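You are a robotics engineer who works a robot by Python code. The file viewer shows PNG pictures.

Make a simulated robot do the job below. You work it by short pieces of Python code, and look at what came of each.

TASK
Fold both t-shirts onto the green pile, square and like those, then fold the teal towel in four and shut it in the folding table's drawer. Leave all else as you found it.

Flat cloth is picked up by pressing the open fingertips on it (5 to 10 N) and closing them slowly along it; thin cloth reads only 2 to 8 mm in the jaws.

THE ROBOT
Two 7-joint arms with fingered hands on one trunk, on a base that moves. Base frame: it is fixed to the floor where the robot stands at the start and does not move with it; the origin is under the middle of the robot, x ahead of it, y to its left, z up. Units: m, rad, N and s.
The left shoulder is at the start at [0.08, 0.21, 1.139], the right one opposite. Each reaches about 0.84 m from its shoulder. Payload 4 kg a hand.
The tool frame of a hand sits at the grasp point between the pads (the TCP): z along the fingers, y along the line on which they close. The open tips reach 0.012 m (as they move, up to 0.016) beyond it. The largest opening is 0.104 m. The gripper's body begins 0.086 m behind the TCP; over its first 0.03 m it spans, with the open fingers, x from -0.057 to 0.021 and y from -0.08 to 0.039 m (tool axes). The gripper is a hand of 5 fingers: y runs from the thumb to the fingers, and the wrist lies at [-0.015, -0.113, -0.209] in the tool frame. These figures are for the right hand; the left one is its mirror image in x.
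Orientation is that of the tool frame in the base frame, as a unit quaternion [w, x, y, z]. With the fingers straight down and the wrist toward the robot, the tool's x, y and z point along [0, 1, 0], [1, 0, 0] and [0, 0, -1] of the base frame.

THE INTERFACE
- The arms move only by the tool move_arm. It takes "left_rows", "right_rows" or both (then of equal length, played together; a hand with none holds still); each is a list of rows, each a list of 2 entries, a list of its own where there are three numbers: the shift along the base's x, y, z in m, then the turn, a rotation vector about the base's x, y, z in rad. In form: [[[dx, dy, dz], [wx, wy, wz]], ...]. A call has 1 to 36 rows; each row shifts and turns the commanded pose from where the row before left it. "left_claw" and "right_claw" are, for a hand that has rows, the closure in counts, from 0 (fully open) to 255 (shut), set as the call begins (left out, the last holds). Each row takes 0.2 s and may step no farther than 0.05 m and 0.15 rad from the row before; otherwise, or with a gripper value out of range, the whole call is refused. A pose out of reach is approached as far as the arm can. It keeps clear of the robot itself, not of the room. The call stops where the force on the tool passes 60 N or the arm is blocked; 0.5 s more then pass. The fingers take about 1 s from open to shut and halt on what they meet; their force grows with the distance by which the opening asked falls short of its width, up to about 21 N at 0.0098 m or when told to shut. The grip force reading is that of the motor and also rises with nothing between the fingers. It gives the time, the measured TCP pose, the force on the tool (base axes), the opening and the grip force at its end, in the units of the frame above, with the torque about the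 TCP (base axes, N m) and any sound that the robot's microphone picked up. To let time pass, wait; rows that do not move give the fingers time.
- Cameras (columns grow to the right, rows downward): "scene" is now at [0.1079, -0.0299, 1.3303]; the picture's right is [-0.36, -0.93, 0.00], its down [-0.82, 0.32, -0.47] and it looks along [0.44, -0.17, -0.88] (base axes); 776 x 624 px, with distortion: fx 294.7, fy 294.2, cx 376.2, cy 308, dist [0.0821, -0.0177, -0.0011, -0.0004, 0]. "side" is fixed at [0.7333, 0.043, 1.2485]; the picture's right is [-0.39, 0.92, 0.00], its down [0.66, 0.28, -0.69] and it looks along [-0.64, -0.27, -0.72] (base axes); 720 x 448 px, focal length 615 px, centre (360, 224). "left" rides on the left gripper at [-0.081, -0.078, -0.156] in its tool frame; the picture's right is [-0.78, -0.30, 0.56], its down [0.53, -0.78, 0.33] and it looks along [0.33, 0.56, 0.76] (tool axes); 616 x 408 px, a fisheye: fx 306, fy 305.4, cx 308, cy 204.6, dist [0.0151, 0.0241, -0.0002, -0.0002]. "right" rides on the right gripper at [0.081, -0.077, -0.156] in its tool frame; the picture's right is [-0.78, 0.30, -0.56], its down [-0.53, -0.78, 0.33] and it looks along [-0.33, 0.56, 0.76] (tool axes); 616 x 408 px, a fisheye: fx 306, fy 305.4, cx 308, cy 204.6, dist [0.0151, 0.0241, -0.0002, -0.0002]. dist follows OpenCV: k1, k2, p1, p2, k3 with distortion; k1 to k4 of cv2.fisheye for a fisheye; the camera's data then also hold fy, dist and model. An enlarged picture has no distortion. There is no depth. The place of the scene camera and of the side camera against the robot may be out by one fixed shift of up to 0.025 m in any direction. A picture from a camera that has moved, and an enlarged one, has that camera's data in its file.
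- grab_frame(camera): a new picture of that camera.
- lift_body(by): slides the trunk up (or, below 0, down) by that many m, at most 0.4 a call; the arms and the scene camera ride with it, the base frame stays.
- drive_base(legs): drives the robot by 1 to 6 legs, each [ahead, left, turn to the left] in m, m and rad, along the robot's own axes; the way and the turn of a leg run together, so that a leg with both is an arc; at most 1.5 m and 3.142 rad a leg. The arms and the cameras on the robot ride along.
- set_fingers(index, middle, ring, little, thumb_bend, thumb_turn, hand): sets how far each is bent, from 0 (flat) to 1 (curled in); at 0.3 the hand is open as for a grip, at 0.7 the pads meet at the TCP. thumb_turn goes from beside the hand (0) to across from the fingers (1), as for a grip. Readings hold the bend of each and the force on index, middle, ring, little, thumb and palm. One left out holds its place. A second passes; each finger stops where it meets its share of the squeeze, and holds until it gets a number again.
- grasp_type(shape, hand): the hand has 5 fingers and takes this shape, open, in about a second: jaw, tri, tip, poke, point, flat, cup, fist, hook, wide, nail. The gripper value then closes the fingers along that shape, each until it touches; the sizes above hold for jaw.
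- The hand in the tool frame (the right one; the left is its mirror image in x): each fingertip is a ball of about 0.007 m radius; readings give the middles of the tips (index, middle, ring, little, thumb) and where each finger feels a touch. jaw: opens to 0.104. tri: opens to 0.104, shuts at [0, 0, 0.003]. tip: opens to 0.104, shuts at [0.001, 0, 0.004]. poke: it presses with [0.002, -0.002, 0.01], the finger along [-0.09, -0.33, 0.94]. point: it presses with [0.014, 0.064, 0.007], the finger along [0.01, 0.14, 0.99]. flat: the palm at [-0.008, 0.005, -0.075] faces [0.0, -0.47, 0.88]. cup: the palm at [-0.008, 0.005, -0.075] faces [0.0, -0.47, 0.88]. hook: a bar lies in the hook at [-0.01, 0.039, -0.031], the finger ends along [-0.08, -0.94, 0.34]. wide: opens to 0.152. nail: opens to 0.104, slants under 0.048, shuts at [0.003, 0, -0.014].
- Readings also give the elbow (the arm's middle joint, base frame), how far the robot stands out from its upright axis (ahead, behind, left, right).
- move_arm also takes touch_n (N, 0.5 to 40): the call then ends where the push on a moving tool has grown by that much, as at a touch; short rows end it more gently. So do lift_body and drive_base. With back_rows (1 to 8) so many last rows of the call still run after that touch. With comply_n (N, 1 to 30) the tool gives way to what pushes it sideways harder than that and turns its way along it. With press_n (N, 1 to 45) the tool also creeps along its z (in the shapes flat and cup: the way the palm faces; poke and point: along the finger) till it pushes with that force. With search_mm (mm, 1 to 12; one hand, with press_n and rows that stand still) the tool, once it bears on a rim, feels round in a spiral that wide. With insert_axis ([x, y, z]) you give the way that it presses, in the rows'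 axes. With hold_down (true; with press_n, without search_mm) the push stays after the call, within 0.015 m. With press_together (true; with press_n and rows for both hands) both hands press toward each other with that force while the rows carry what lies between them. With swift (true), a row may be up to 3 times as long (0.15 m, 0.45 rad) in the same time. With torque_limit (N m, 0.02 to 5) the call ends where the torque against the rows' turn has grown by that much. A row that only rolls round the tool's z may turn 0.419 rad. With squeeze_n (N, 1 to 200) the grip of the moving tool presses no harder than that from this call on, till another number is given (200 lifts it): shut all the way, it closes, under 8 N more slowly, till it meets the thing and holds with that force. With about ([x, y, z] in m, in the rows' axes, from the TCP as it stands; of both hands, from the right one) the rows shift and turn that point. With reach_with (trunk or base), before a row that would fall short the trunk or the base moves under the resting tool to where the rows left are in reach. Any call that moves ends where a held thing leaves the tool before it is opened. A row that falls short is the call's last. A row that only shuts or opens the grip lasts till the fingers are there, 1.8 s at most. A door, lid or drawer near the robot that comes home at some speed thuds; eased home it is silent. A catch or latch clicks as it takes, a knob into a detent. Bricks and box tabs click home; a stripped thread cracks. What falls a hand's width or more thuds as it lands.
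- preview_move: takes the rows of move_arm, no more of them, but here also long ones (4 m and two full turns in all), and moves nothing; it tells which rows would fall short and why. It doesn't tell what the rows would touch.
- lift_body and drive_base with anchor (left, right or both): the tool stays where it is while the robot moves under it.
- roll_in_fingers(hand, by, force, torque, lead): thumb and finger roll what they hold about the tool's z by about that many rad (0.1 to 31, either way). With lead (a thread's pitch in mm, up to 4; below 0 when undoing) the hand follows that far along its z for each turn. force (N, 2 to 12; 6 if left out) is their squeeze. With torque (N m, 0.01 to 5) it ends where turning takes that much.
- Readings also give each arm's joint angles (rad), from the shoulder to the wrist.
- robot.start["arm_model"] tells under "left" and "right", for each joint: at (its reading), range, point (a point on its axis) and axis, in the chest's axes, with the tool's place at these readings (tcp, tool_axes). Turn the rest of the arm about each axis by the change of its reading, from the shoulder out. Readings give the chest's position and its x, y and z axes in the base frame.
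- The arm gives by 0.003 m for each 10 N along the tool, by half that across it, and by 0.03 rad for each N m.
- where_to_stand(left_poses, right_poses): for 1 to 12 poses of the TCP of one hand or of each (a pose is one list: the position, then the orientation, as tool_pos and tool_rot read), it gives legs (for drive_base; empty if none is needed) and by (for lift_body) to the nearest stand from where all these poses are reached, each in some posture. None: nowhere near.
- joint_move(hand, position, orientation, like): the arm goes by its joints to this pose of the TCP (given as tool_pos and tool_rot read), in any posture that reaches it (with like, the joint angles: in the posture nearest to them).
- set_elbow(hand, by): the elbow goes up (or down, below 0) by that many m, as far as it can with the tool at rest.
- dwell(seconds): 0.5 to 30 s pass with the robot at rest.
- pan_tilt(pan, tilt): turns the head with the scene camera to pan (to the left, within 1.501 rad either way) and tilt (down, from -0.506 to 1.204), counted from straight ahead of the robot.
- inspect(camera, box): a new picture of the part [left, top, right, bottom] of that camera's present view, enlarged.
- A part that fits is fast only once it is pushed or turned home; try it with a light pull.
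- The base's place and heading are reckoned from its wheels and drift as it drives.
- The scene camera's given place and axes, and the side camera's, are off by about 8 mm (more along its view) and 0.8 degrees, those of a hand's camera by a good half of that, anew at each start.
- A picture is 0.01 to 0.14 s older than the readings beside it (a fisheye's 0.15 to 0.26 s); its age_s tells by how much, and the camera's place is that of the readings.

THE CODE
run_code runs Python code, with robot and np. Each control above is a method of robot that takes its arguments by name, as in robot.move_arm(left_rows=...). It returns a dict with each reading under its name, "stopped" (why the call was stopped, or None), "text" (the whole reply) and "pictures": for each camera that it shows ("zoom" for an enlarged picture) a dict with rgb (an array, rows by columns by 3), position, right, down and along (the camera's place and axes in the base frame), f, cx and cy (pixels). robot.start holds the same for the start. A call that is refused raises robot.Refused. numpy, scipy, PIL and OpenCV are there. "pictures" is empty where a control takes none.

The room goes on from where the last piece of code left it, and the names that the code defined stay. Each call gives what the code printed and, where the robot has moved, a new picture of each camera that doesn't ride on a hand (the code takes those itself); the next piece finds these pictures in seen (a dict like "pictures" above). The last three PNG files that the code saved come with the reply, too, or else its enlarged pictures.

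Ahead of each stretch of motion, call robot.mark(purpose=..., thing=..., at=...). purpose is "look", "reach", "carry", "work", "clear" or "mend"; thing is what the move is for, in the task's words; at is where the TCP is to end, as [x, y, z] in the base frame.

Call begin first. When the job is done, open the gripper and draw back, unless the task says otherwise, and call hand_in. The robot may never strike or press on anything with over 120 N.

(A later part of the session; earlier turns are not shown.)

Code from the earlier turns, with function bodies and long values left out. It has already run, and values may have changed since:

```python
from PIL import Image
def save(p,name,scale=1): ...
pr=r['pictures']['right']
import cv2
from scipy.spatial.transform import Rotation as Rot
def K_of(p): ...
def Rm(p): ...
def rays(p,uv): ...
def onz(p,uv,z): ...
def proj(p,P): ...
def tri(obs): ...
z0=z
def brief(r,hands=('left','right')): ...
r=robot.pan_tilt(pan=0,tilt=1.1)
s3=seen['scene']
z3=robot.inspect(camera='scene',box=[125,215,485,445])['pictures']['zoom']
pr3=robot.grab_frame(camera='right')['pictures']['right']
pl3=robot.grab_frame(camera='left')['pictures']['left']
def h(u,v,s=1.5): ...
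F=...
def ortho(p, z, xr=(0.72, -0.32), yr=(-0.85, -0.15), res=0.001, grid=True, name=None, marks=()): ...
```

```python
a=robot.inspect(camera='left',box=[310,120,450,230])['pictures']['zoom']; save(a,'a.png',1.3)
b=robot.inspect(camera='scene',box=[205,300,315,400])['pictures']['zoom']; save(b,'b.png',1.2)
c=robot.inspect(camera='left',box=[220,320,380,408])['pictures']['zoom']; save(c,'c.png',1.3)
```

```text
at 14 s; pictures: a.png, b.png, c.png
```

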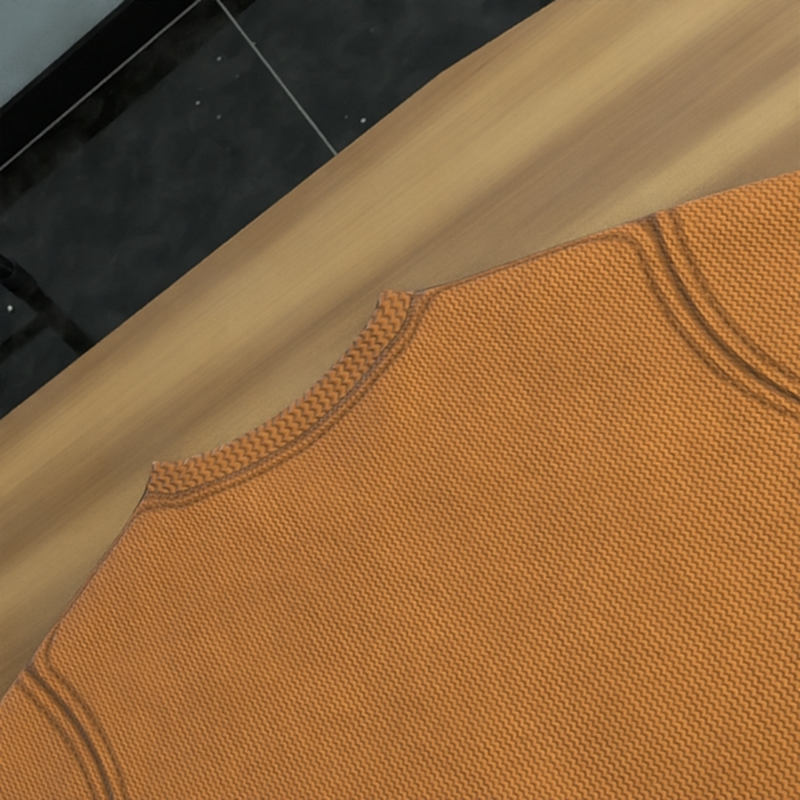

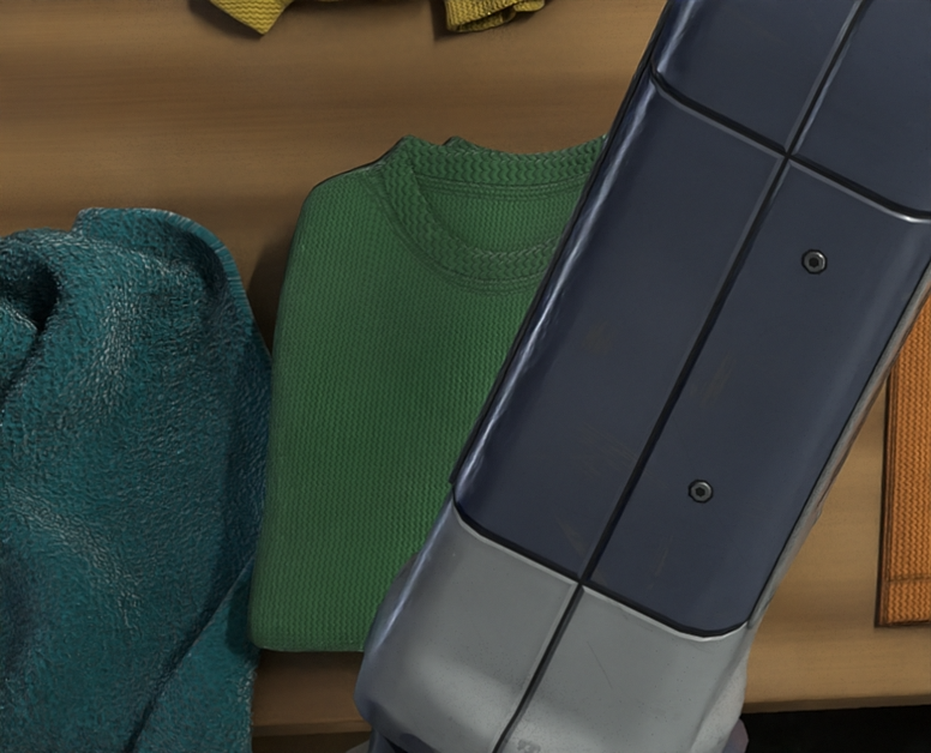

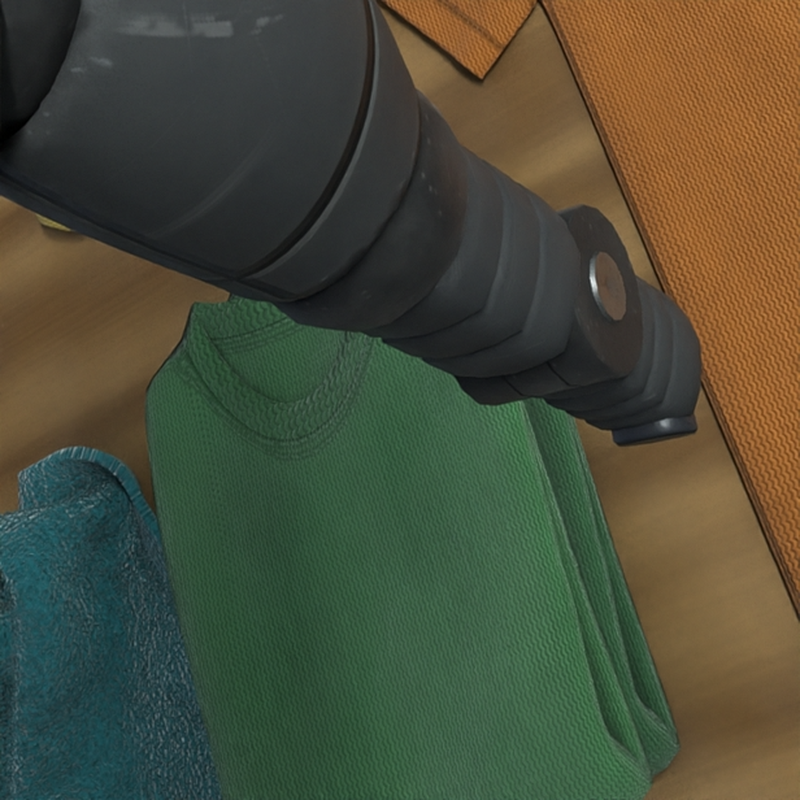

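```python
gb,gc=b,c
print('collar tip L',tri([(gb,h(408,137,1.2)),(gc,h(192,303,1.3))]))
print('shoulder L',tri([(gb,h(310,190,1.2)),(gc,h(146,392,1.3))]))
print('neck bottom',tri([(gb,h(510,293,1.2)),(gc,h(285,458,1.3))]))
ims=[ortho(gb,0.845,xr=(0.45,0.1),yr=(-0.55,-0.2),res=0.0007),ortho(gc,0.845,xr=(0.45,0.1),yr=(-0.55,-0.2),res=0.0007),ortho(z0,0.845,xr=(0.45,0.1),yr=(-0.55,-0.2),res=0.0007)]
Image.fromarray(np.hstack(ims)).save('a.png')
zl=robot.inspect(camera='left',box=[260,90,616,408])['pictures']['zoom']
zr=robot.inspect(camera='right',box=[0,20,260,350])['pictures']['zoom']
ims=[ortho(q,0.815,xr=(0.3,-0.3),yr=(-0.75,-0.22),res=0.0008) for q in (zl,zr)]
Image.fromarray(np.hstack(ims)).save('b.png')
```

```text
collar tip L (array([ 0.32015157, -0.45896772,  0.8439028 ]), [0.00315539574194462, 0.0031553957419445558])
shoulder L (array([ 0.3522123 , -0.43926199,  0.84243162]), [0.003471476738896751, 0.0034714767388965553])
neck bottom (array([ 0.26754925, -0.39204774,  0.86957568]), [0.0012435725577309982, 0.0012435725577310574])
at 14 s; pictures: a.png, b.png
```

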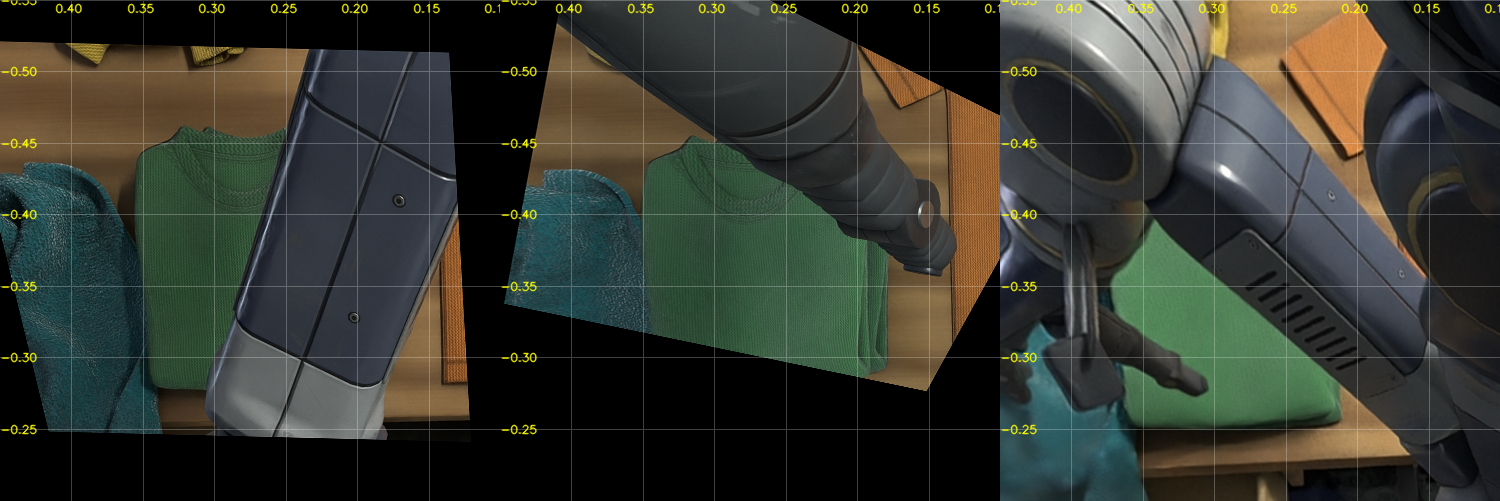

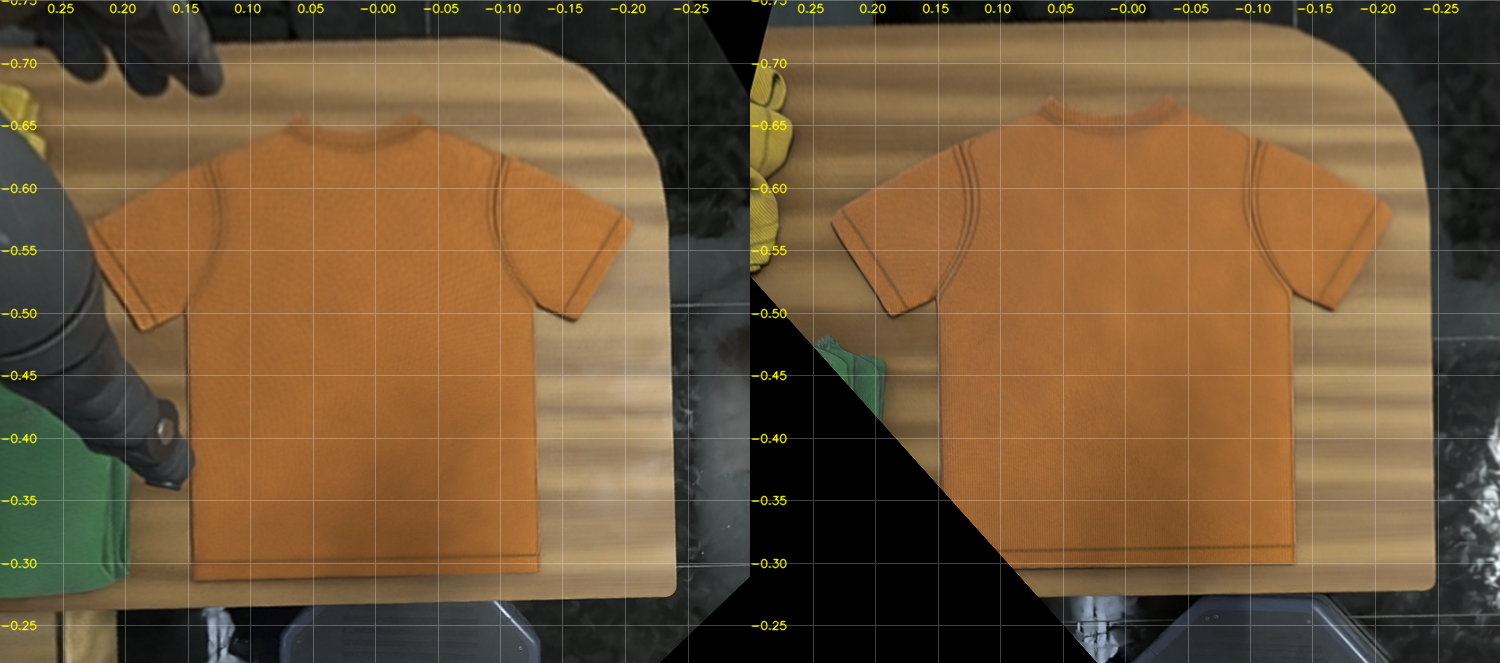

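```python
from scipy.spatial.transform import Slerp
from scipy.optimize import least_squares
from scipy.interpolate import PchipInterpolator
ST={'r':r}
def q2R(q): return Rot.from_quat([q[1],q[2],q[3],q[0]])
def R2q(R): q=R.as_quat(); return [float(q[3]),float(q[0]),float(q[1]),float(q[2])]
R0=Rot.from_matrix(np.array([[1,0,0],[0,-1,0],[0,0,-1.]]).T)   # fingers down, thumb toward robot (+y)
def O(yaw=0,pitch=0,roll=0):
    # yaw about world z (deg, + = to robot's left); pitch + : tips swing toward tool +y (hand leans back to thumb side); roll about tool y
    return Rot.from_euler('z',yaw,degrees=True)*R0*Rot.from_euler('x',-pitch,degrees=True)*Rot.from_euler('y',roll,degrees=True)
def cur(hd): r=ST['r']; return np.array(r[hd+'_tool_pos'],float),q2R(r[hd+'_tool_rot'])
def upd(r): ST['r']=r; return r
AM=robot.start['arm_model']
def fk(hd,q):
    m=AM[hd]; R=np.eye(3); t=np.zeros(3); pts=[]
    for i in range(7):
        pt=np.array(m['point'][i]); ax=np.array(m['axis'][i]); ax=ax/np.linalg.norm(ax)
        pts.append(R@pt+t)
        Ri=Rot.from_rotvec(ax*(q[i]-m['at'][i])).as_matrix()
        t=R@(pt-Ri@pt)+t; R=R@Ri
    return R@np.array(m['tcp'])+t, R@np.array(m['tool_axes']).T, np.array(pts)
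def chest(dz=0,dxy=(0,0)):
    r=ST['r']; return np.array(r['chest position'])+[dxy[0],dxy[1],dz], np.array(r['chest axes']).T
def ik(hd,p,R,q0=None,dz=0,dxy=(0,0),w=0.003):
    c,A=chest(dz,dxy); pl_=A.T@(np.array(p)-c); Rl=A.T@R.as_matrix(); rg=np.array(AM[hd]['range'])
    if q0 is None: q0=np.array(ST['r'][hd+'_joint angles'])
    q0=np.clip(q0,rg[:,0]+0.04,rg[:,1]-0.04)
    def f(q):
        a,B,_=fk(hd,q); return np.r_[a-pl_,0.2*Rot.from_matrix(B@Rl.T).as_rotvec(),w*(q-q0)]
    s=least_squares(f,q0,bounds=(rg[:,0]+0.03,rg[:,1]-0.03)); _,_,pts=fk(hd,s.x)
    return s.x,float(np.linalg.norm(s.fun[:6])),(A@pts[3]+c),(A@pts[5]+c)
def dense(p0,R_0,wps,n=200):
    P=np.array([p0]+[np.array(w[0],float) for w in wps]); Rs=[R_0]
    for w in wps: Rs.append(w[1] if w[1] is not None else Rs[-1])
    d=[max(np.linalg.norm(P[i+1]-P[i])/0.05,(Rs[i+1]*Rs[i].inv()).magnitude()/0.15,1e-3) for i in range(len(P)-1)]
    s=np.r_[0,np.cumsum(d)]; s/=s[-1]
    return P,Rs,s
def rows_for(hd,wps,n,start=None,s=None,ease=True):
    p0,R_0=start if start is not None else cur(hd)
    P,Rs,s_=dense(p0,R_0,wps)
    if s is not None: s_=np.array(s,float)
    u=np.linspace(0,1,n+1)
    if ease: u=0.55*u+0.45*(0.5-0.5*np.cos(np.pi*u))
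    u=np.clip(u,0,1)
    pp=PchipInterpolator(s_,P)(u); rr=Slerp(s_,Rot.concatenate(Rs))(u)
    return [[(pp[i+1]-pp[i]).round(5).tolist(),(rr[i+1]*rr[i].inv()).as_rotvec().round(5).tolist()] for i in range(n)]
def plan(left=None,right=None,step=0.04,rot=0.14,nmin=2,s=None,ease=True,start={}):
    for n in range(nmin,200):
        out={hd+'_rows':rows_for(hd,w,n,s=s,ease=ease,start=start.get(hd)) for hd,w in (('left',left),('right',right)) if w is not None}
        if all(np.linalg.norm(a)<=step and np.linalg.norm(b)<=rot for v in out.values() for a,b in v): return out
def go(left=None,right=None,step=0.04,rot=0.14,nmin=2,s=None,ease=True,quiet=False,**kw):
    pl_=plan(left,right,step,rot,nmin,s,ease); n=len(next(iter(pl_.values()))); k=int(np.ceil(n/36)); m=int(np.ceil(n/k))
    for i in range(0,n,m):
        r=upd(robot.move_arm(**{a:b[i:i+m] for a,b in pl_.items()},**kw))
        if r['stopped']: break
    if not quiet: print('rows',n); brief(r,[hd for hd,w in (('left',left),('right',right)) if w is not None])
    extra(r); return r
def extra(r):
    for ln in r['text'].split('\n'):
        if not any(ln.startswith(k) for k in ('clock','left_','right_','trunk travel','robot x','stands out','chest','head pan')): print('   >',ln)
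def pv(left=None,right=None,start={}):
    pl_=plan(left,right,0.1,0.3,ease=False,start=start); r=robot.preview_move(**pl_); print(r['text'][:900])
TZ=0.815
for dz in (0,-0.1,-0.15,-0.2):
    print('dz',dz)
    for hd,p,R in [('right',(-0.17,-0.57,TZ+.012),O(90)),('right',(0.04,-0.57,TZ+.03),O(90,-30)),('left',(-0.11,-0.31,TZ+.012),O(-90)),('left',(-0.11,-0.31,TZ+.012),O(-45)),('left',(-0.11,-0.31,TZ+.012),O(0)),('left',(-0.02,-0.31,TZ+.02),O(-90,30))]:
        q,e,el,wr=ik(hd,p,R,dz=dz); print(hd,p,q.round(2),round(e,4),el.round(2),wr.round(2))
```

```text
dz 0
right (-0.17, -0.57, 0.827) [ 0.1   0.93  0.18  0.06  0.52 -1.13 -2.05] 0.0179 [-0.24 -0.3   1.19] [-0.28 -0.56  1.05]
right (0.04, -0.57, 0.845) [-0.49  1.02 -0.1   0.06  0.23 -0.92 -1.18] 0.0345 [-0.1  -0.3   1.22] [ 0.02 -0.54  1.1 ]
left (-0.11, -0.31, 0.827) [-0.44  0.14 -0.29  1.2   0.62 -0.94 -1.08] 0.0002 [ 0.2  -0.11  1.09] [ 0.   -0.32  1.04]
left (-0.11, -0.31, 0.827) [-0.57 -0.   -0.38  1.33 -0.18 -0.7   0.29] 0.0001 [ 0.23 -0.07  1.09] [-0.02 -0.24  1.04]
left (-0.11, -0.31, 0.827) [-0.81  0.18 -0.49  1.17 -0.58 -1.2   1.5 ] 0.0001 [ 0.19 -0.12  1.09] [-0.09 -0.2   1.04]
left (-0.02, -0.31, 0.835) [-0.11 -0.03  0.02  1.09  1.26 -1.29 -2.02] 0.0003 [ 0.21 -0.06  1.09] [ 0.18 -0.33  0.96]
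dz -0.1
right (-0.17, -0.57, 0.827) [ 0.11  0.87  0.01  0.48  0.64 -1.48 -1.81] 0.0004 [-0.24 -0.29  1.08] [-0.28 -0.58  1.04]
right (0.04, -0.57, 0.845) [-0.49  1.19 -0.1   0.06  0.22 -1.18 -1.14] 0.006 [-0.09 -0.32  1.16] [ 0.04 -0.58  1.08]
left (-0.11, -0.31, 0.827) [-0.43  0.13 -0.29  1.53  0.53 -1.23 -0.89] 0.0002 [ 0.21 -0.11  0.99] [ 0.   -0.32  1.04]
left (-0.11, -0.31, 0.827) [-0.57 -0.   -0.38  1.66 -0.13 -1.03  0.22] 0.0001 [ 0.23 -0.07  0.99] [-0.02 -0.24  1.04]
left (-0.11, -0.31, 0.827) [-0.78  0.17 -0.48  1.5  -0.54 -1.47  1.29] 0.0001 [ 0.19 -0.12  0.99] [-0.09 -0.2   1.04]
left (-0.02, -0.31, 0.835) [-0.09 -0.13  0.01  1.52  1.19 -1.4  -1.7 ] 0.0002 [ 0.22 -0.03  0.99] [ 0.18 -0.33  0.96]
dz -0.15
right (-0.17, -0.57, 0.827) [ 0.13  0.86 -0.04  0.67  0.67 -1.61 -1.7 ] 0.0003 [-0.25 -0.29  1.03] [-0.28 -0.58  1.04]
right (0.04, -0.57, 0.845) [-0.47  1.19 -0.17  0.24  0.27 -1.36 -1.1 ] 0.0008 [-0.1  -0.32  1.11] [ 0.05 -0.58  1.08]
left (-0.11, -0.31, 0.827) [-0.42  0.17 -0.3   1.66  0.52 -1.37 -0.8 ] 0.0001 [ 0.2  -0.12  0.94] [ 0.   -0.32  1.04]
left (-0.11, -0.31, 0.827) [-0.57  0.04 -0.39  1.8  -0.12 -1.2   0.21] 0.0001 [ 0.22 -0.08  0.94] [-0.02 -0.24  1.04]
left (-0.11, -0.31, 0.827) [-0.8   0.21 -0.47  1.63 -0.52 -1.62  1.21] 0.0001 [ 0.18 -0.12  0.94] [-0.09 -0.2   1.04]
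left (-0.02, -0.31, 0.835) [-0.11 -0.13  0.02  1.69  1.17 -1.46 -1.54] 0.0002 [ 0.22 -0.03  0.94] [ 0.18 -0.33  0.96]
dz -0.2
right (-0.17, -0.57, 0.827) [ 0.14  0.88 -0.07  0.8   0.7  -1.73 -1.6 ] 0.0002 [-0.25 -0.29  0.98] [-0.28 -0.58  1.04]
right (0.04, -0.57, 0.845) [-0.45  1.19 -0.22  0.4   0.31 -1.52 -1.07] 0.0005 [-0.1  -0.32  1.06] [ 0.05 -0.58  1.08]
left (-0.11, -0.31, 0.827) [-0.43  0.25 -0.3   1.76  0.52 -1.52 -0.71] 0.0001 [ 0.19 -0.14  0.89] [ 0.   -0.32  1.04]
left (-0.11, -0.31, 0.827) [-0.58  0.12 -0.4   1.9  -0.09 -1.38  0.22] 0.0 [ 0.21 -0.1   0.89] [-0.02 -0.24  1.04]
left (-0.11, -0.31, 0.827) [-0.82  0.28 -0.45  1.73 -0.51 -1.77  1.13] 0.0001 [ 0.16 -0.14  0.9 ] [-0.09 -0.2   1.04]
left (-0.02, -0.31, 0.835) [-0.12 -0.11  0.03  1.84  1.16 -1.53 -1.38] 0.0002 [ 0.22 -0.03  0.89] [ 0.18 -0.33  0.96]
at 14 s; pictures: none, as the robot has not moved
```

```python
print('feet',onz(z3,[h(647,720),h(880,705)],0.03).round(3))
robot.mark(purpose='reach',thing='orange t-shirt',at=[-0.17,-0.565,0.87])
r=upd(robot.drive_base(legs=[[0.06,0,0]])); brief(r,()); extra(r)
r=upd(robot.lift_body(by=-0.1)); brief(r)
L=[((-0.105,-0.31,0.875),O(-90))]; Rr=[((-0.17,-0.565,0.875),O(90))]
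pv(L,Rr)
```

```text
feet [[ 0.227 -0.362  0.03 ]
 [-0.126 -0.375  0.03 ]]
t=15.6 stopped=None base=[-0.0012, -0.0609, -1.593] chest=[-0.0031, -0.0659, 1.3888]
t=17.3 stopped=None base=[-0.0012, -0.0606, -1.593] chest=[-0.0018, -0.0633, 1.288]
 left: pos=[0.033, -0.4889, 0.9859] rot=[-0.001, 1.0, -0.012, 0.0] F=[0.5, -0.4, 0.6] w=0.1037 gf=0.2 ff=[0.0, 0.0, 0.0, 0.0, 0.1, 0.0] elbow=[0.186, -0.1998, 0.9928] q=[-0.391, 0.246, -0.208, 2.0, -0.302, -1.686, 0.485]
 right: pos=[-0.2784, -0.4232, 1.024] rot=[0.0, 1.0, -0.012, 0.0] F=[-0.8, -0.8, -0.1] w=0.1038 gf=0.0 ff=[0.0, 0.0, 0.1, 0.0, 0.0, 0.1] elbow=[-0.2172, -0.1467, 0.9891] q=[0.417, 0.105, -0.021, 2.344, 0.244, -1.833, -0.257]
every row is in reach
left fingertips at the last pose, as now bent (base frame): [[-0.162, -0.303, 0.872], [-0.163, -0.32, 0.871], [-0.164, -0.337, 0.875], [-0.161, -0.352, 0.894], [-0.045, -0.309, 0.873]]
right fingertips at the last pose, as now bent (base frame): [[-0.111, -0.557, 0.871], [-0.11, -0.574, 0.87], [-0.11, -0.591, 0.874], [-0.112, -0.606, 0.893], [-0.228, -0.563, 0.872]]
at 17 s; pictures: scene, side
```

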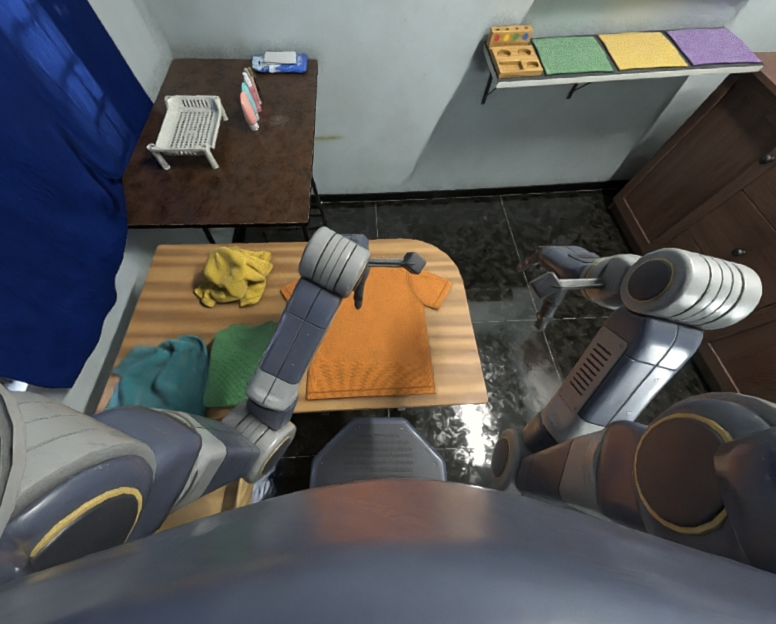

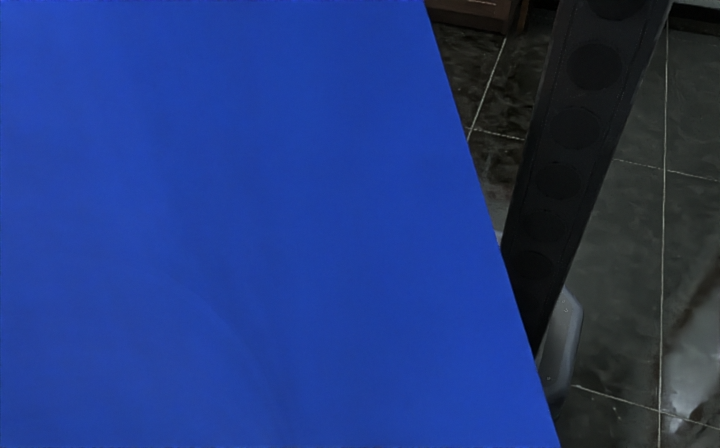

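```python
def G(c): return robot.grab_frame(camera=c)['pictures'][c]
def Z(c,box): return robot.inspect(camera=c,box=[int(v) for v in box])['pictures']['zoom']
s4=seen['scene']; z4=Z('scene',[90,215,500,440]); pl4=G('left'); pr4=G('right')
r=go(L,Rr,left_claw=160,right_claw=160)
print(r['left_fingertips'],r['right_fingertips'])
pl5=G('left'); pr5=G('right'); save(pl5,'l.png',1.5); save(pr5,'r.png',1.5)
ims=[ortho(q,0.815,xr=(0.15,-0.3),yr=(-0.75,-0.22),res=0.0008) for q in (pl5,pr5)]
Image.fromarray(np.hstack(ims)).save('b.png')
```

```text
rows 15
t=20.9 stopped=None base=[-0.0012, -0.0606, -1.593] chest=[-0.0017, -0.0635, 1.288]
 left: pos=[-0.1055, -0.3075, 0.874] rot=[0.0, 0.708, -0.706, 0.001] F=[0.4, -1.0, 0.2] w=0.0389 gf=0.1 ff=[0.0, 0.0, 0.1, 0.0, 0.0, 0.0] elbow=[0.223, -0.1326, 0.9909] q=[-0.482, -0.007, -0.337, 1.829, 0.421, -1.33, -0.726]
 right: pos=[-0.1693, -0.5634, 0.874] rot=[-0.001, 0.707, 0.707, 0.0] F=[-1.3, -0.3, 0.0] w=0.0388 gf=0.0 ff=[0.1, 0.1, 0.0, 0.0, 0.0, 0.0] elbow=[-0.2593, -0.2835, 1.0317] q=[0.26, 0.6, -0.227, 1.094, 0.778, -1.707, -1.569]
   > left joints allow a turn about the tool's z of: [2.269, -2.094]
   > right joints allow a turn about the tool's z of: [4.538, -1.745]
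[[-0.0063, 0.0256, 0.0044], [0.0107, 0.0273, 0.003], [0.0273, 0.0266, 0.0001], [0.0417, 0.0287, -0.0109], [0.0005, -0.0273, 0.0026]] [[0.0054, 0.026, 0.0039], [-0.0112, 0.0267, 0.0033], [-0.0271, 0.0265, -0.0002], [-0.0429, 0.0303, -0.013], [0.0001, -0.0272, 0.0036]]
at 21 s; pictures: scene, side, l.png, r.png, b.png
```

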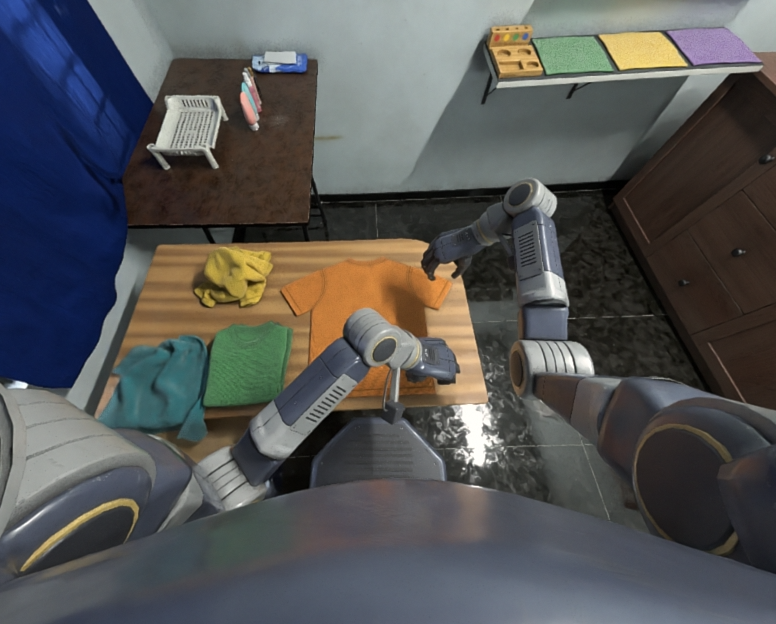

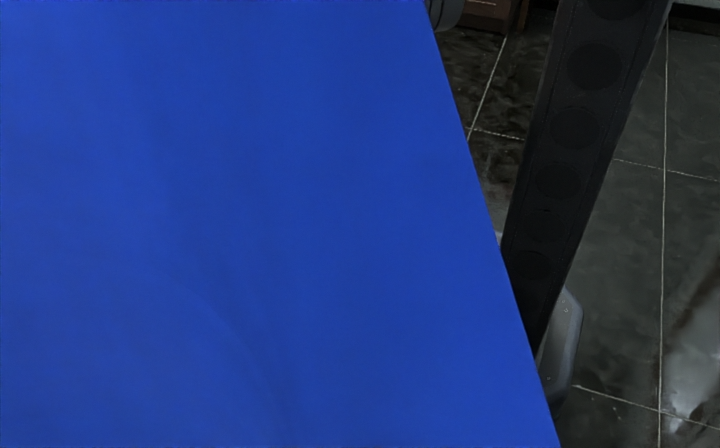

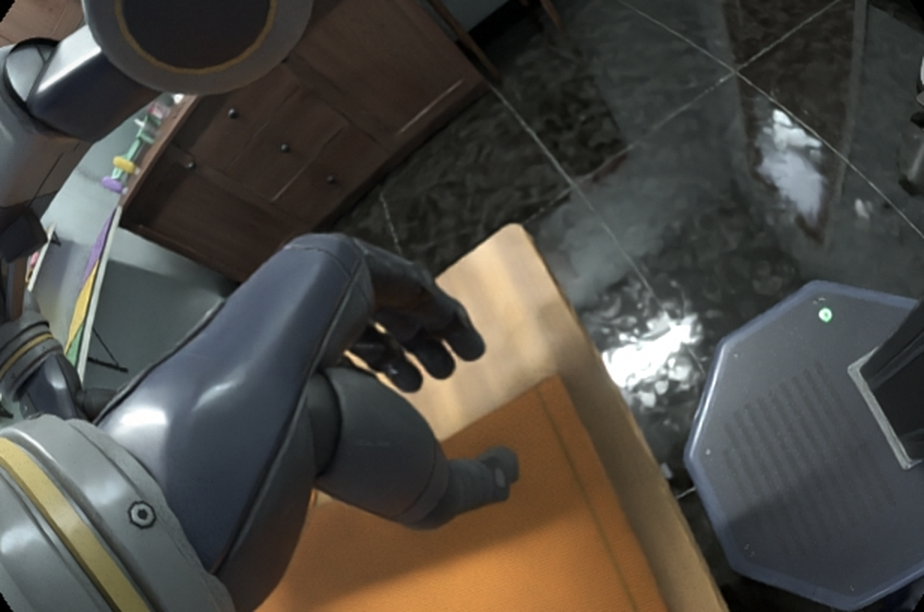

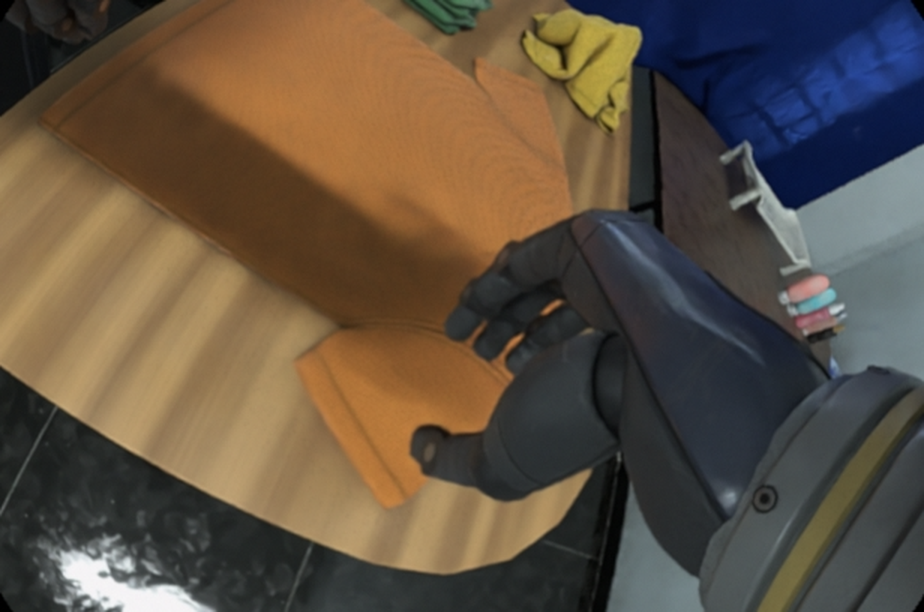

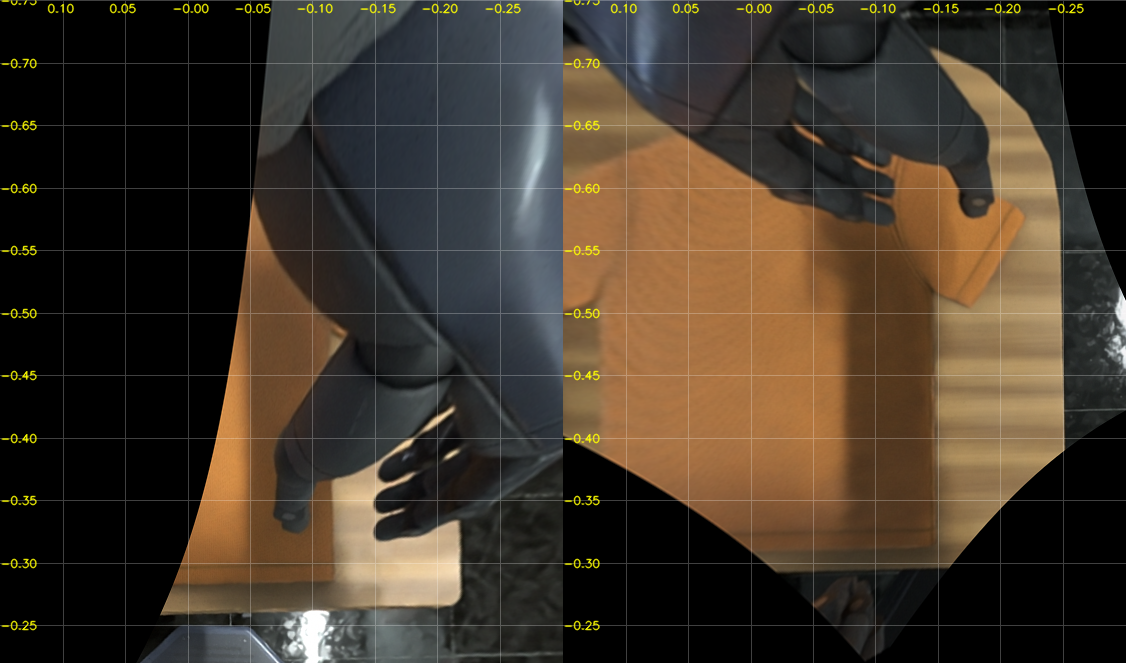

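```python
s5=seen['scene']; z5=Z('scene',[90,215,500,440])
print(tri([(pl5,h(557,374)),(pr5,h(41,121))]), tri([(pr5,h(390,509)),(zr,proj(zr,[(-0.213,-0.58,0.815)])[0])]))
ims=[ortho(q,0.79,xr=(0.3,-0.3),yr=(-0.78,-0.22),res=0.001) for q in (pl4,pr4,z4,pl5,pr5,z5)]
Image.fromarray(np.vstack([np.hstack(ims[:3]),np.hstack(ims[3:])])).save('b.png')
```

```text
(array([-0.12989938, -0.29361006,  0.78347856]), [0.0017317164389527753, 0.0017317164389528711]) (array([-0.21504427, -0.58760466,  0.79997143]), [0.0022263549857532293, 0.002226354985753121])
at 21 s; pictures: b.png
```

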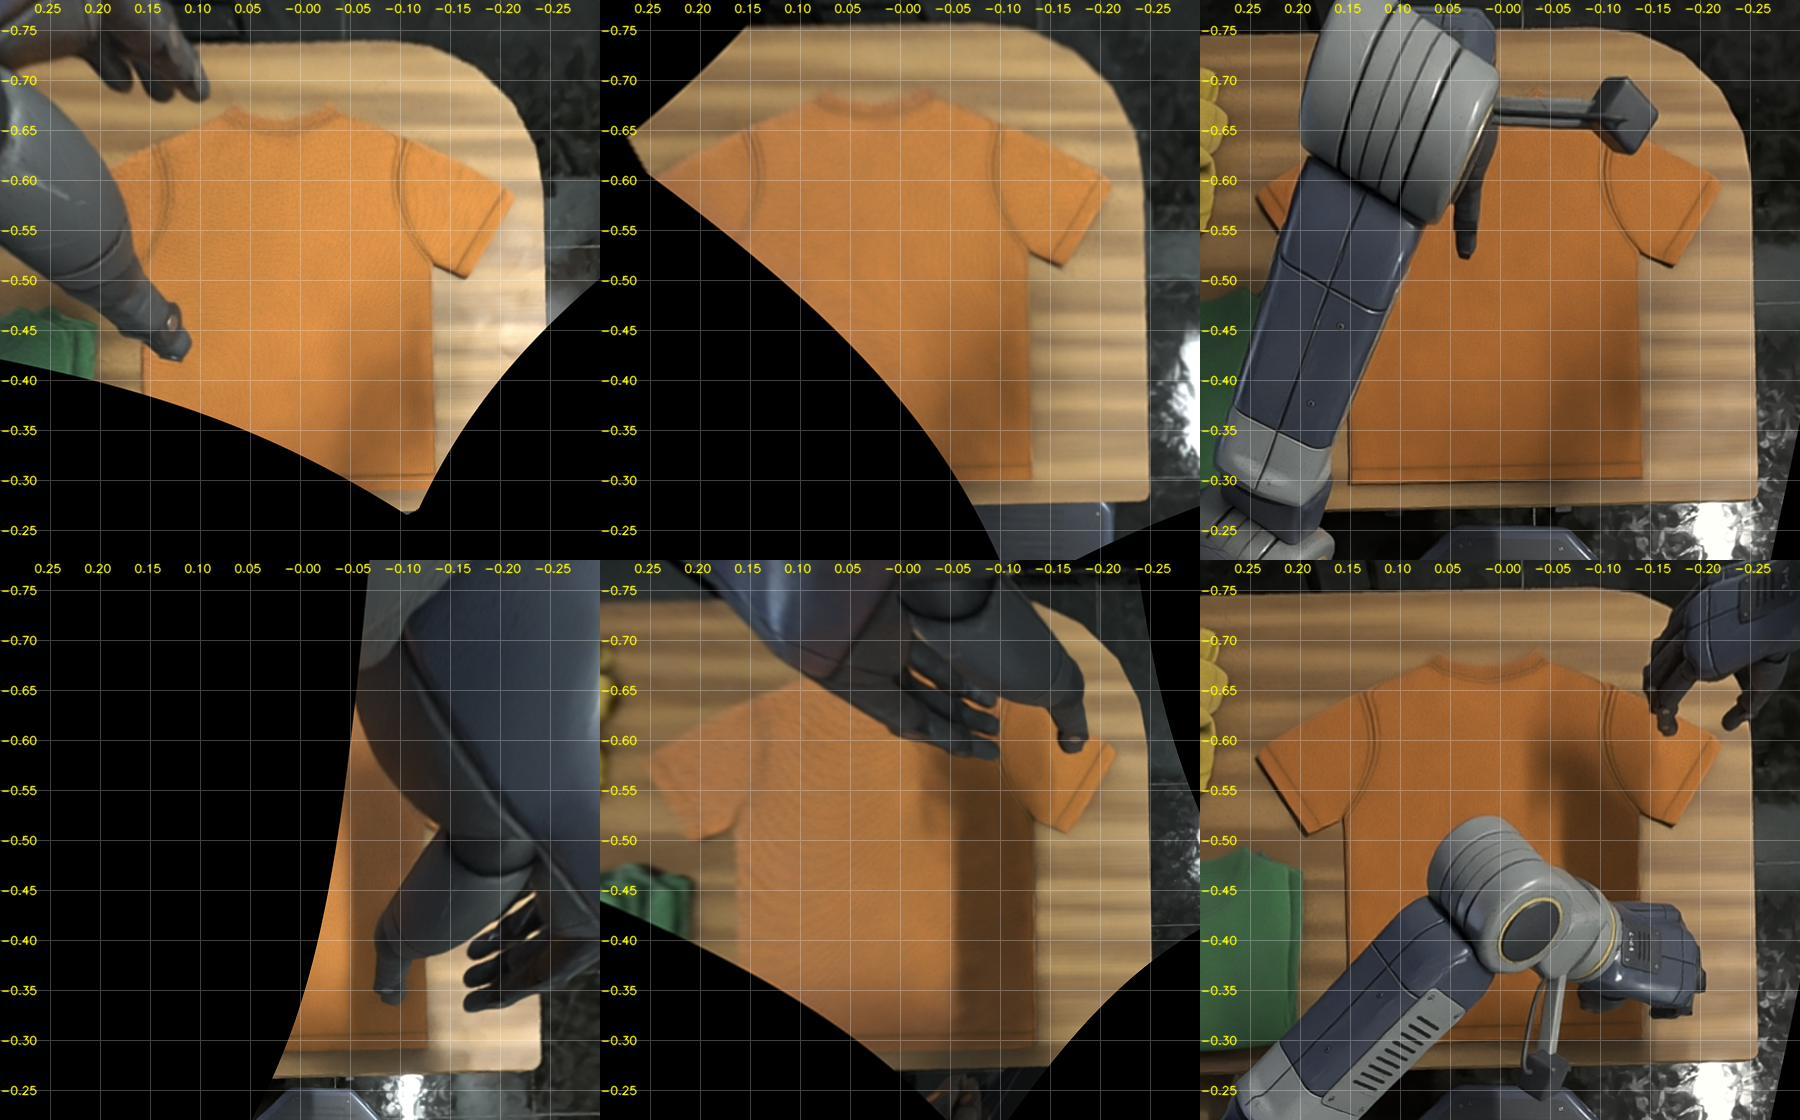

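```python
robot.mark(purpose='reach',thing='orange t-shirt',at=[-0.176,-0.577,0.803])
r=go([((-0.099,-0.309,0.822),O(-90))],[((-0.176,-0.577,0.822),O(90))],step=0.025)
dn=[[[0,0,-0.003],[0,0,0]]]*12
r=upd(robot.move_arm(left_rows=dn,right_rows=dn,touch_n=3)); brief(r); extra(r)
```

```text
rows 3
t=22.6 stopped=None base=[-0.0012, -0.0606, -1.593] chest=[-0.0018, -0.0637, 1.288]
 left: pos=[-0.0992, -0.3105, 0.8215] rot=[-0.001, -0.705, 0.709, 0.0] F=[0.2, 1.1, 0.5] w=0.0389 gf=0.0 ff=[0.0, 0.0, 0.1, 0.0, 0.0, 0.1] elbow=[0.2261, -0.1166, 0.9895] q=[-0.463, -0.059, -0.316, 1.696, 0.452, -1.187, -0.853]
 right: pos=[-0.1763, -0.5766, 0.8221] rot=[0.0, 0.707, 0.707, 0.0] F=[0.0, -0.4, -0.3] w=0.0388 gf=0.0 ff=[0.0, 0.0, 0.1, 0.0, 0.0, 0.1] elbow=[-0.2629, -0.2906, 1.0368] q=[0.251, 0.632, -0.227, 0.874, 0.775, -1.569, -1.696]
   > left joints allow a turn about the tool's z of: [2.269, -2.269]
   > right joints allow a turn about the tool's z of: [4.189, -0.873]
t=25.4 stopped=stopped in row 11 (right hand): the force on the tool changed by as much as was asked; the commanded pose now lies on the row's line, as far along as the tool got base=[-0.0011, -0.0606, -1.593] chest=[-0.0017, -0.0636, 1.2879]
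 left: pos=[-0.0982, -0.3099, 0.7936] rot=[0.0, -0.705, 0.71, 0.0] F=[0.4, 0.3, 1.9] w=0.0389 gf=0.1 ff=[0.0, 0.1, 0.1, 0.0, 0.0, 0.1] elbow=[0.2282, -0.1132, 0.993] q=[-0.459, -0.07, -0.314, 1.609, 0.471, -1.105, -0.906]
 right: pos=[-0.176, -0.5772, 0.7948] rot=[-0.001, 0.707, 0.707, 0.0] F=[0.6, 0.4, 1.4] w=0.0388 gf=0.1 ff=[0.0, 0.0, 0.0, 0.1, 0.0, 0.1] elbow=[-0.2612, -0.2958, 1.0371] q=[0.237, 0.641, -0.225, 0.764, 0.778, -1.491, -1.759]
   > left joints allow a turn about the tool's z of: [2.443, -2.443]
   > right joints allow a turn about the tool's z of: [3.84, -0.698]
   > stopped in row 11 (right hand): the force on the tool changed by as much as was asked; the commanded pose now lies on the row's line, as far along as the tool got
at 25 s; pictures: scene, side
```

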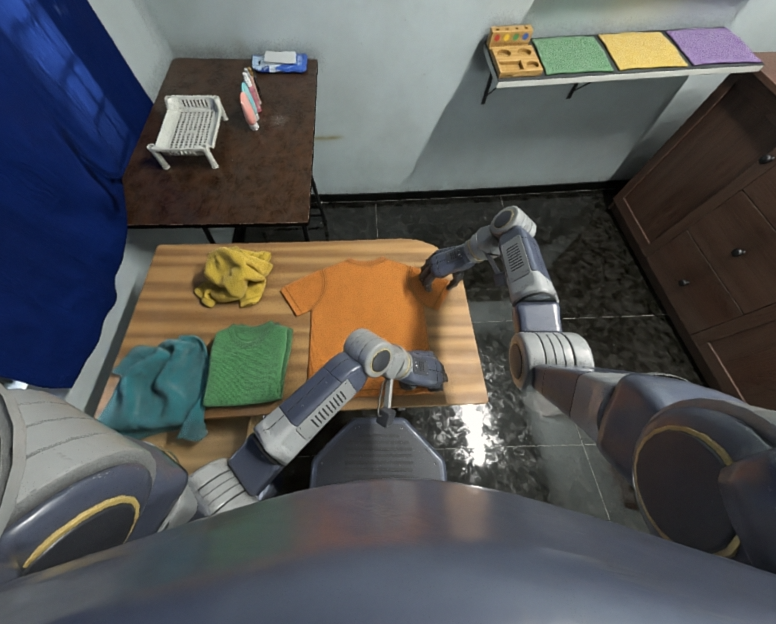

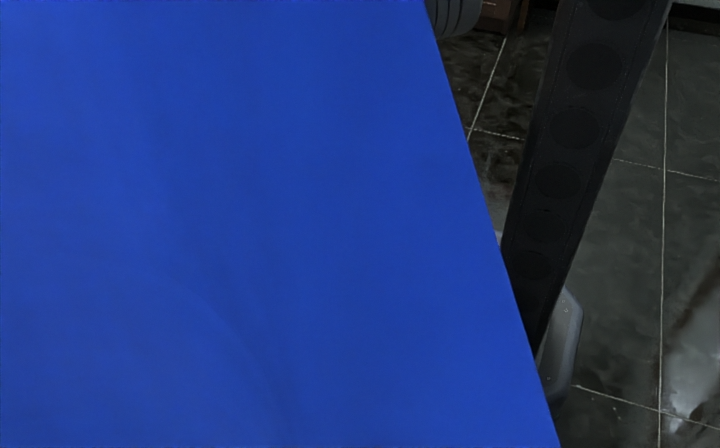

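```python
TZ=0.781
def tips(hd):
    p,R=cur(hd); return p+R.apply(np.array(ST['r'][hd+'_fingertips']))
def handzoom(hd,name=None,half=75,sc=1.0):
    uv=np.array([322,262]) if hd=='left' else np.array([294,262])
    q=Z(hd,[uv[0]-half,uv[1]-half,uv[0]+half,min(408,uv[1]+half)])
    if name: save(q,name,sc)
    return q
def both(name='h.png',half=75):
    a=handzoom('left',half=half); b=handzoom('right',half=half); Image.fromarray(np.hstack([a['rgb'],b['rgb']])).save(name); return a,b
hl,hr=both()
print(tips('left').round(3),tips('right').round(3))
print(proj(hl,tips('left')).round(),proj(hr,tips('right')).round())
pl6=G('left'); pr6=G('right')
```

```text
[[-0.125 -0.304  0.79 ]
 [-0.126 -0.32   0.791]
 [-0.125 -0.337  0.794]
 [-0.127 -0.351  0.804]
 [-0.071 -0.311  0.791]] [[-0.149 -0.571  0.791]
 [-0.149 -0.588  0.791]
 [-0.149 -0.604  0.795]
 [-0.146 -0.62   0.808]
 [-0.203 -0.577  0.791]]
[[250. 139.]
 [177. 183.]
 [100. 227.]
 [ -1. 242.]
 [320. 449.]] [[376. 137.]
 [450. 184.]
 [526. 224.]
 [641. 232.]
 [303. 442.]]
at 25 s; pictures: h.png
```

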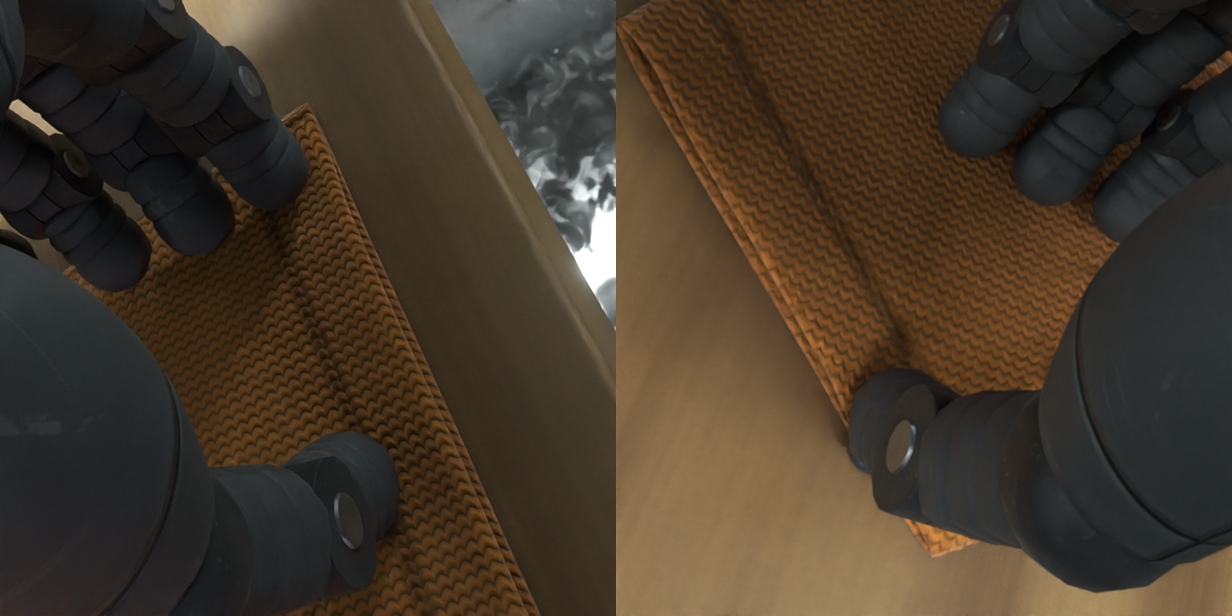

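```python
ZR=[[0,0,0],[0,0,0]]
def pinch(shift,c0=160,press=7,steps=4,verbose=True):
    # shift: {hand: total xy shift while closing}
    hs=list(shift)
    r=upd(robot.move_arm(**{hd+'_rows':[ZR]*3 for hd in hs},press_n=press))
    if verbose: brief(r,hs); extra(r)
    for c in np.linspace(c0,255,steps+1)[1:]:
        kw={}
        for hd in hs:
            d=np.array(list(shift[hd])+[0]*(3-len(shift[hd])))/steps
            kw[hd+'_rows']=[[(d*0.7).tolist(),[0,0,0]],[(d*0.3).tolist(),[0,0,0]]]; kw[hd+'_claw']=int(round(c))
        r=upd(robot.move_arm(**kw,press_n=press))
        if verbose: print(int(c),r['clock'],r['stopped'],[(hd,r[hd+'_tool_pos'],r[hd+'_force'],r[hd+'_width'],r[hd+'_grasp_force'],r[hd+'_finger forces']) for hd in hs])
        if r['stopped']: break
    return r
robot.mark(purpose='work',thing='orange t-shirt',at=[-0.158,-0.577,0.793])
r=pinch({'left':(0.017,0),'right':(0.017,0)})
hl,hr=both()
```

```text
t=26.5 stopped=None base=[-0.0011, -0.0606, -1.593] chest=[-0.0026, -0.0623, 1.2898]
 left: pos=[-0.098, -0.3094, 0.7932] rot=[-0.002, -0.705, 0.709, 0.0] F=[0.1, 0.7, 6.1] w=0.0412 gf=5.7 ff=[0.0, 0.0, 0.0, 0.0, 0.0, 0.0] elbow=[0.2282, -0.1132, 0.993] q=[-0.457, -0.07, -0.312, 1.604, 0.478, -1.096, -0.915]
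 right: pos=[-0.1757, -0.5777, 0.793] rot=[0.001, 0.708, 0.706, -0.001] F=[-0.2, 0.7, 6.0] w=0.04 gf=5.9 ff=[0.0, 0.0, 0.0, 0.1, 0.0, 0.0] elbow=[-0.2604, -0.2936, 1.0334] q=[0.236, 0.646, -0.223, 0.75, 0.782, -1.484, -1.768]
   > left joints allow a turn about the tool's z of: [2.443, -2.443]
   > right joints allow a turn about the tool's z of: [3.84, -0.698]
183 27.7 None [('left', [-0.0939, -0.3104, 0.792], [-0.6, -0.2, 4.7], 0.0233, 2.6, [0.0, 0.0, 0.0, 0.0, 0.1, 0.1]), ('right', [-0.1718, -0.5797, 0.7929], [1.1, 0.5, 7.7], 0.0235, 2.2, [0.0, 0.0, 0.0, 0.0, 0.0, 0.0])]
207 28.8 None [('left', [-0.0914, -0.3095, 0.7935], [-0.6, -1.0, 6.8], 0.018, 1.4, [0.0, 0.0, 0.1, 0.0, 0.0, 0.1]), ('right', [-0.1688, -0.5785, 0.7928], [-1.0, 0.1, 6.8], 0.0202, 1.1, [0.1, 0.0, 0.0, 0.1, 0.0, 0.2])]
231 29.8 None [('left', [-0.0866, -0.309, 0.792], [-1.5, 0.8, 5.9], 0.0123, 10.8, [0.0, 0.0, 0.0, 0.0, 0.0, 0.0]), ('right', [-0.1634, -0.5782, 0.7918], [-0.6, -1.3, 4.4], 0.0102, 8.3, [0.1, 0.0, 0.0, 0.0, 0.0, 0.1])]
255 30.8 None [('left', [-0.0825, -0.31, 0.7927], [-1.1, -0.7, 9.7], 0.0054, 20.5, [0.0, 0.1, 0.1, 0.0, 0.1, 0.1]), ('right', [-0.16, -0.5792, 0.7936], [-1.0, -2.0, 8.1], 0.0047, 20.9, [0.0, 0.0, 0.1, 0.1, 0.1, 0.1])]
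at 31 s; pictures: scene, side, h.png
```

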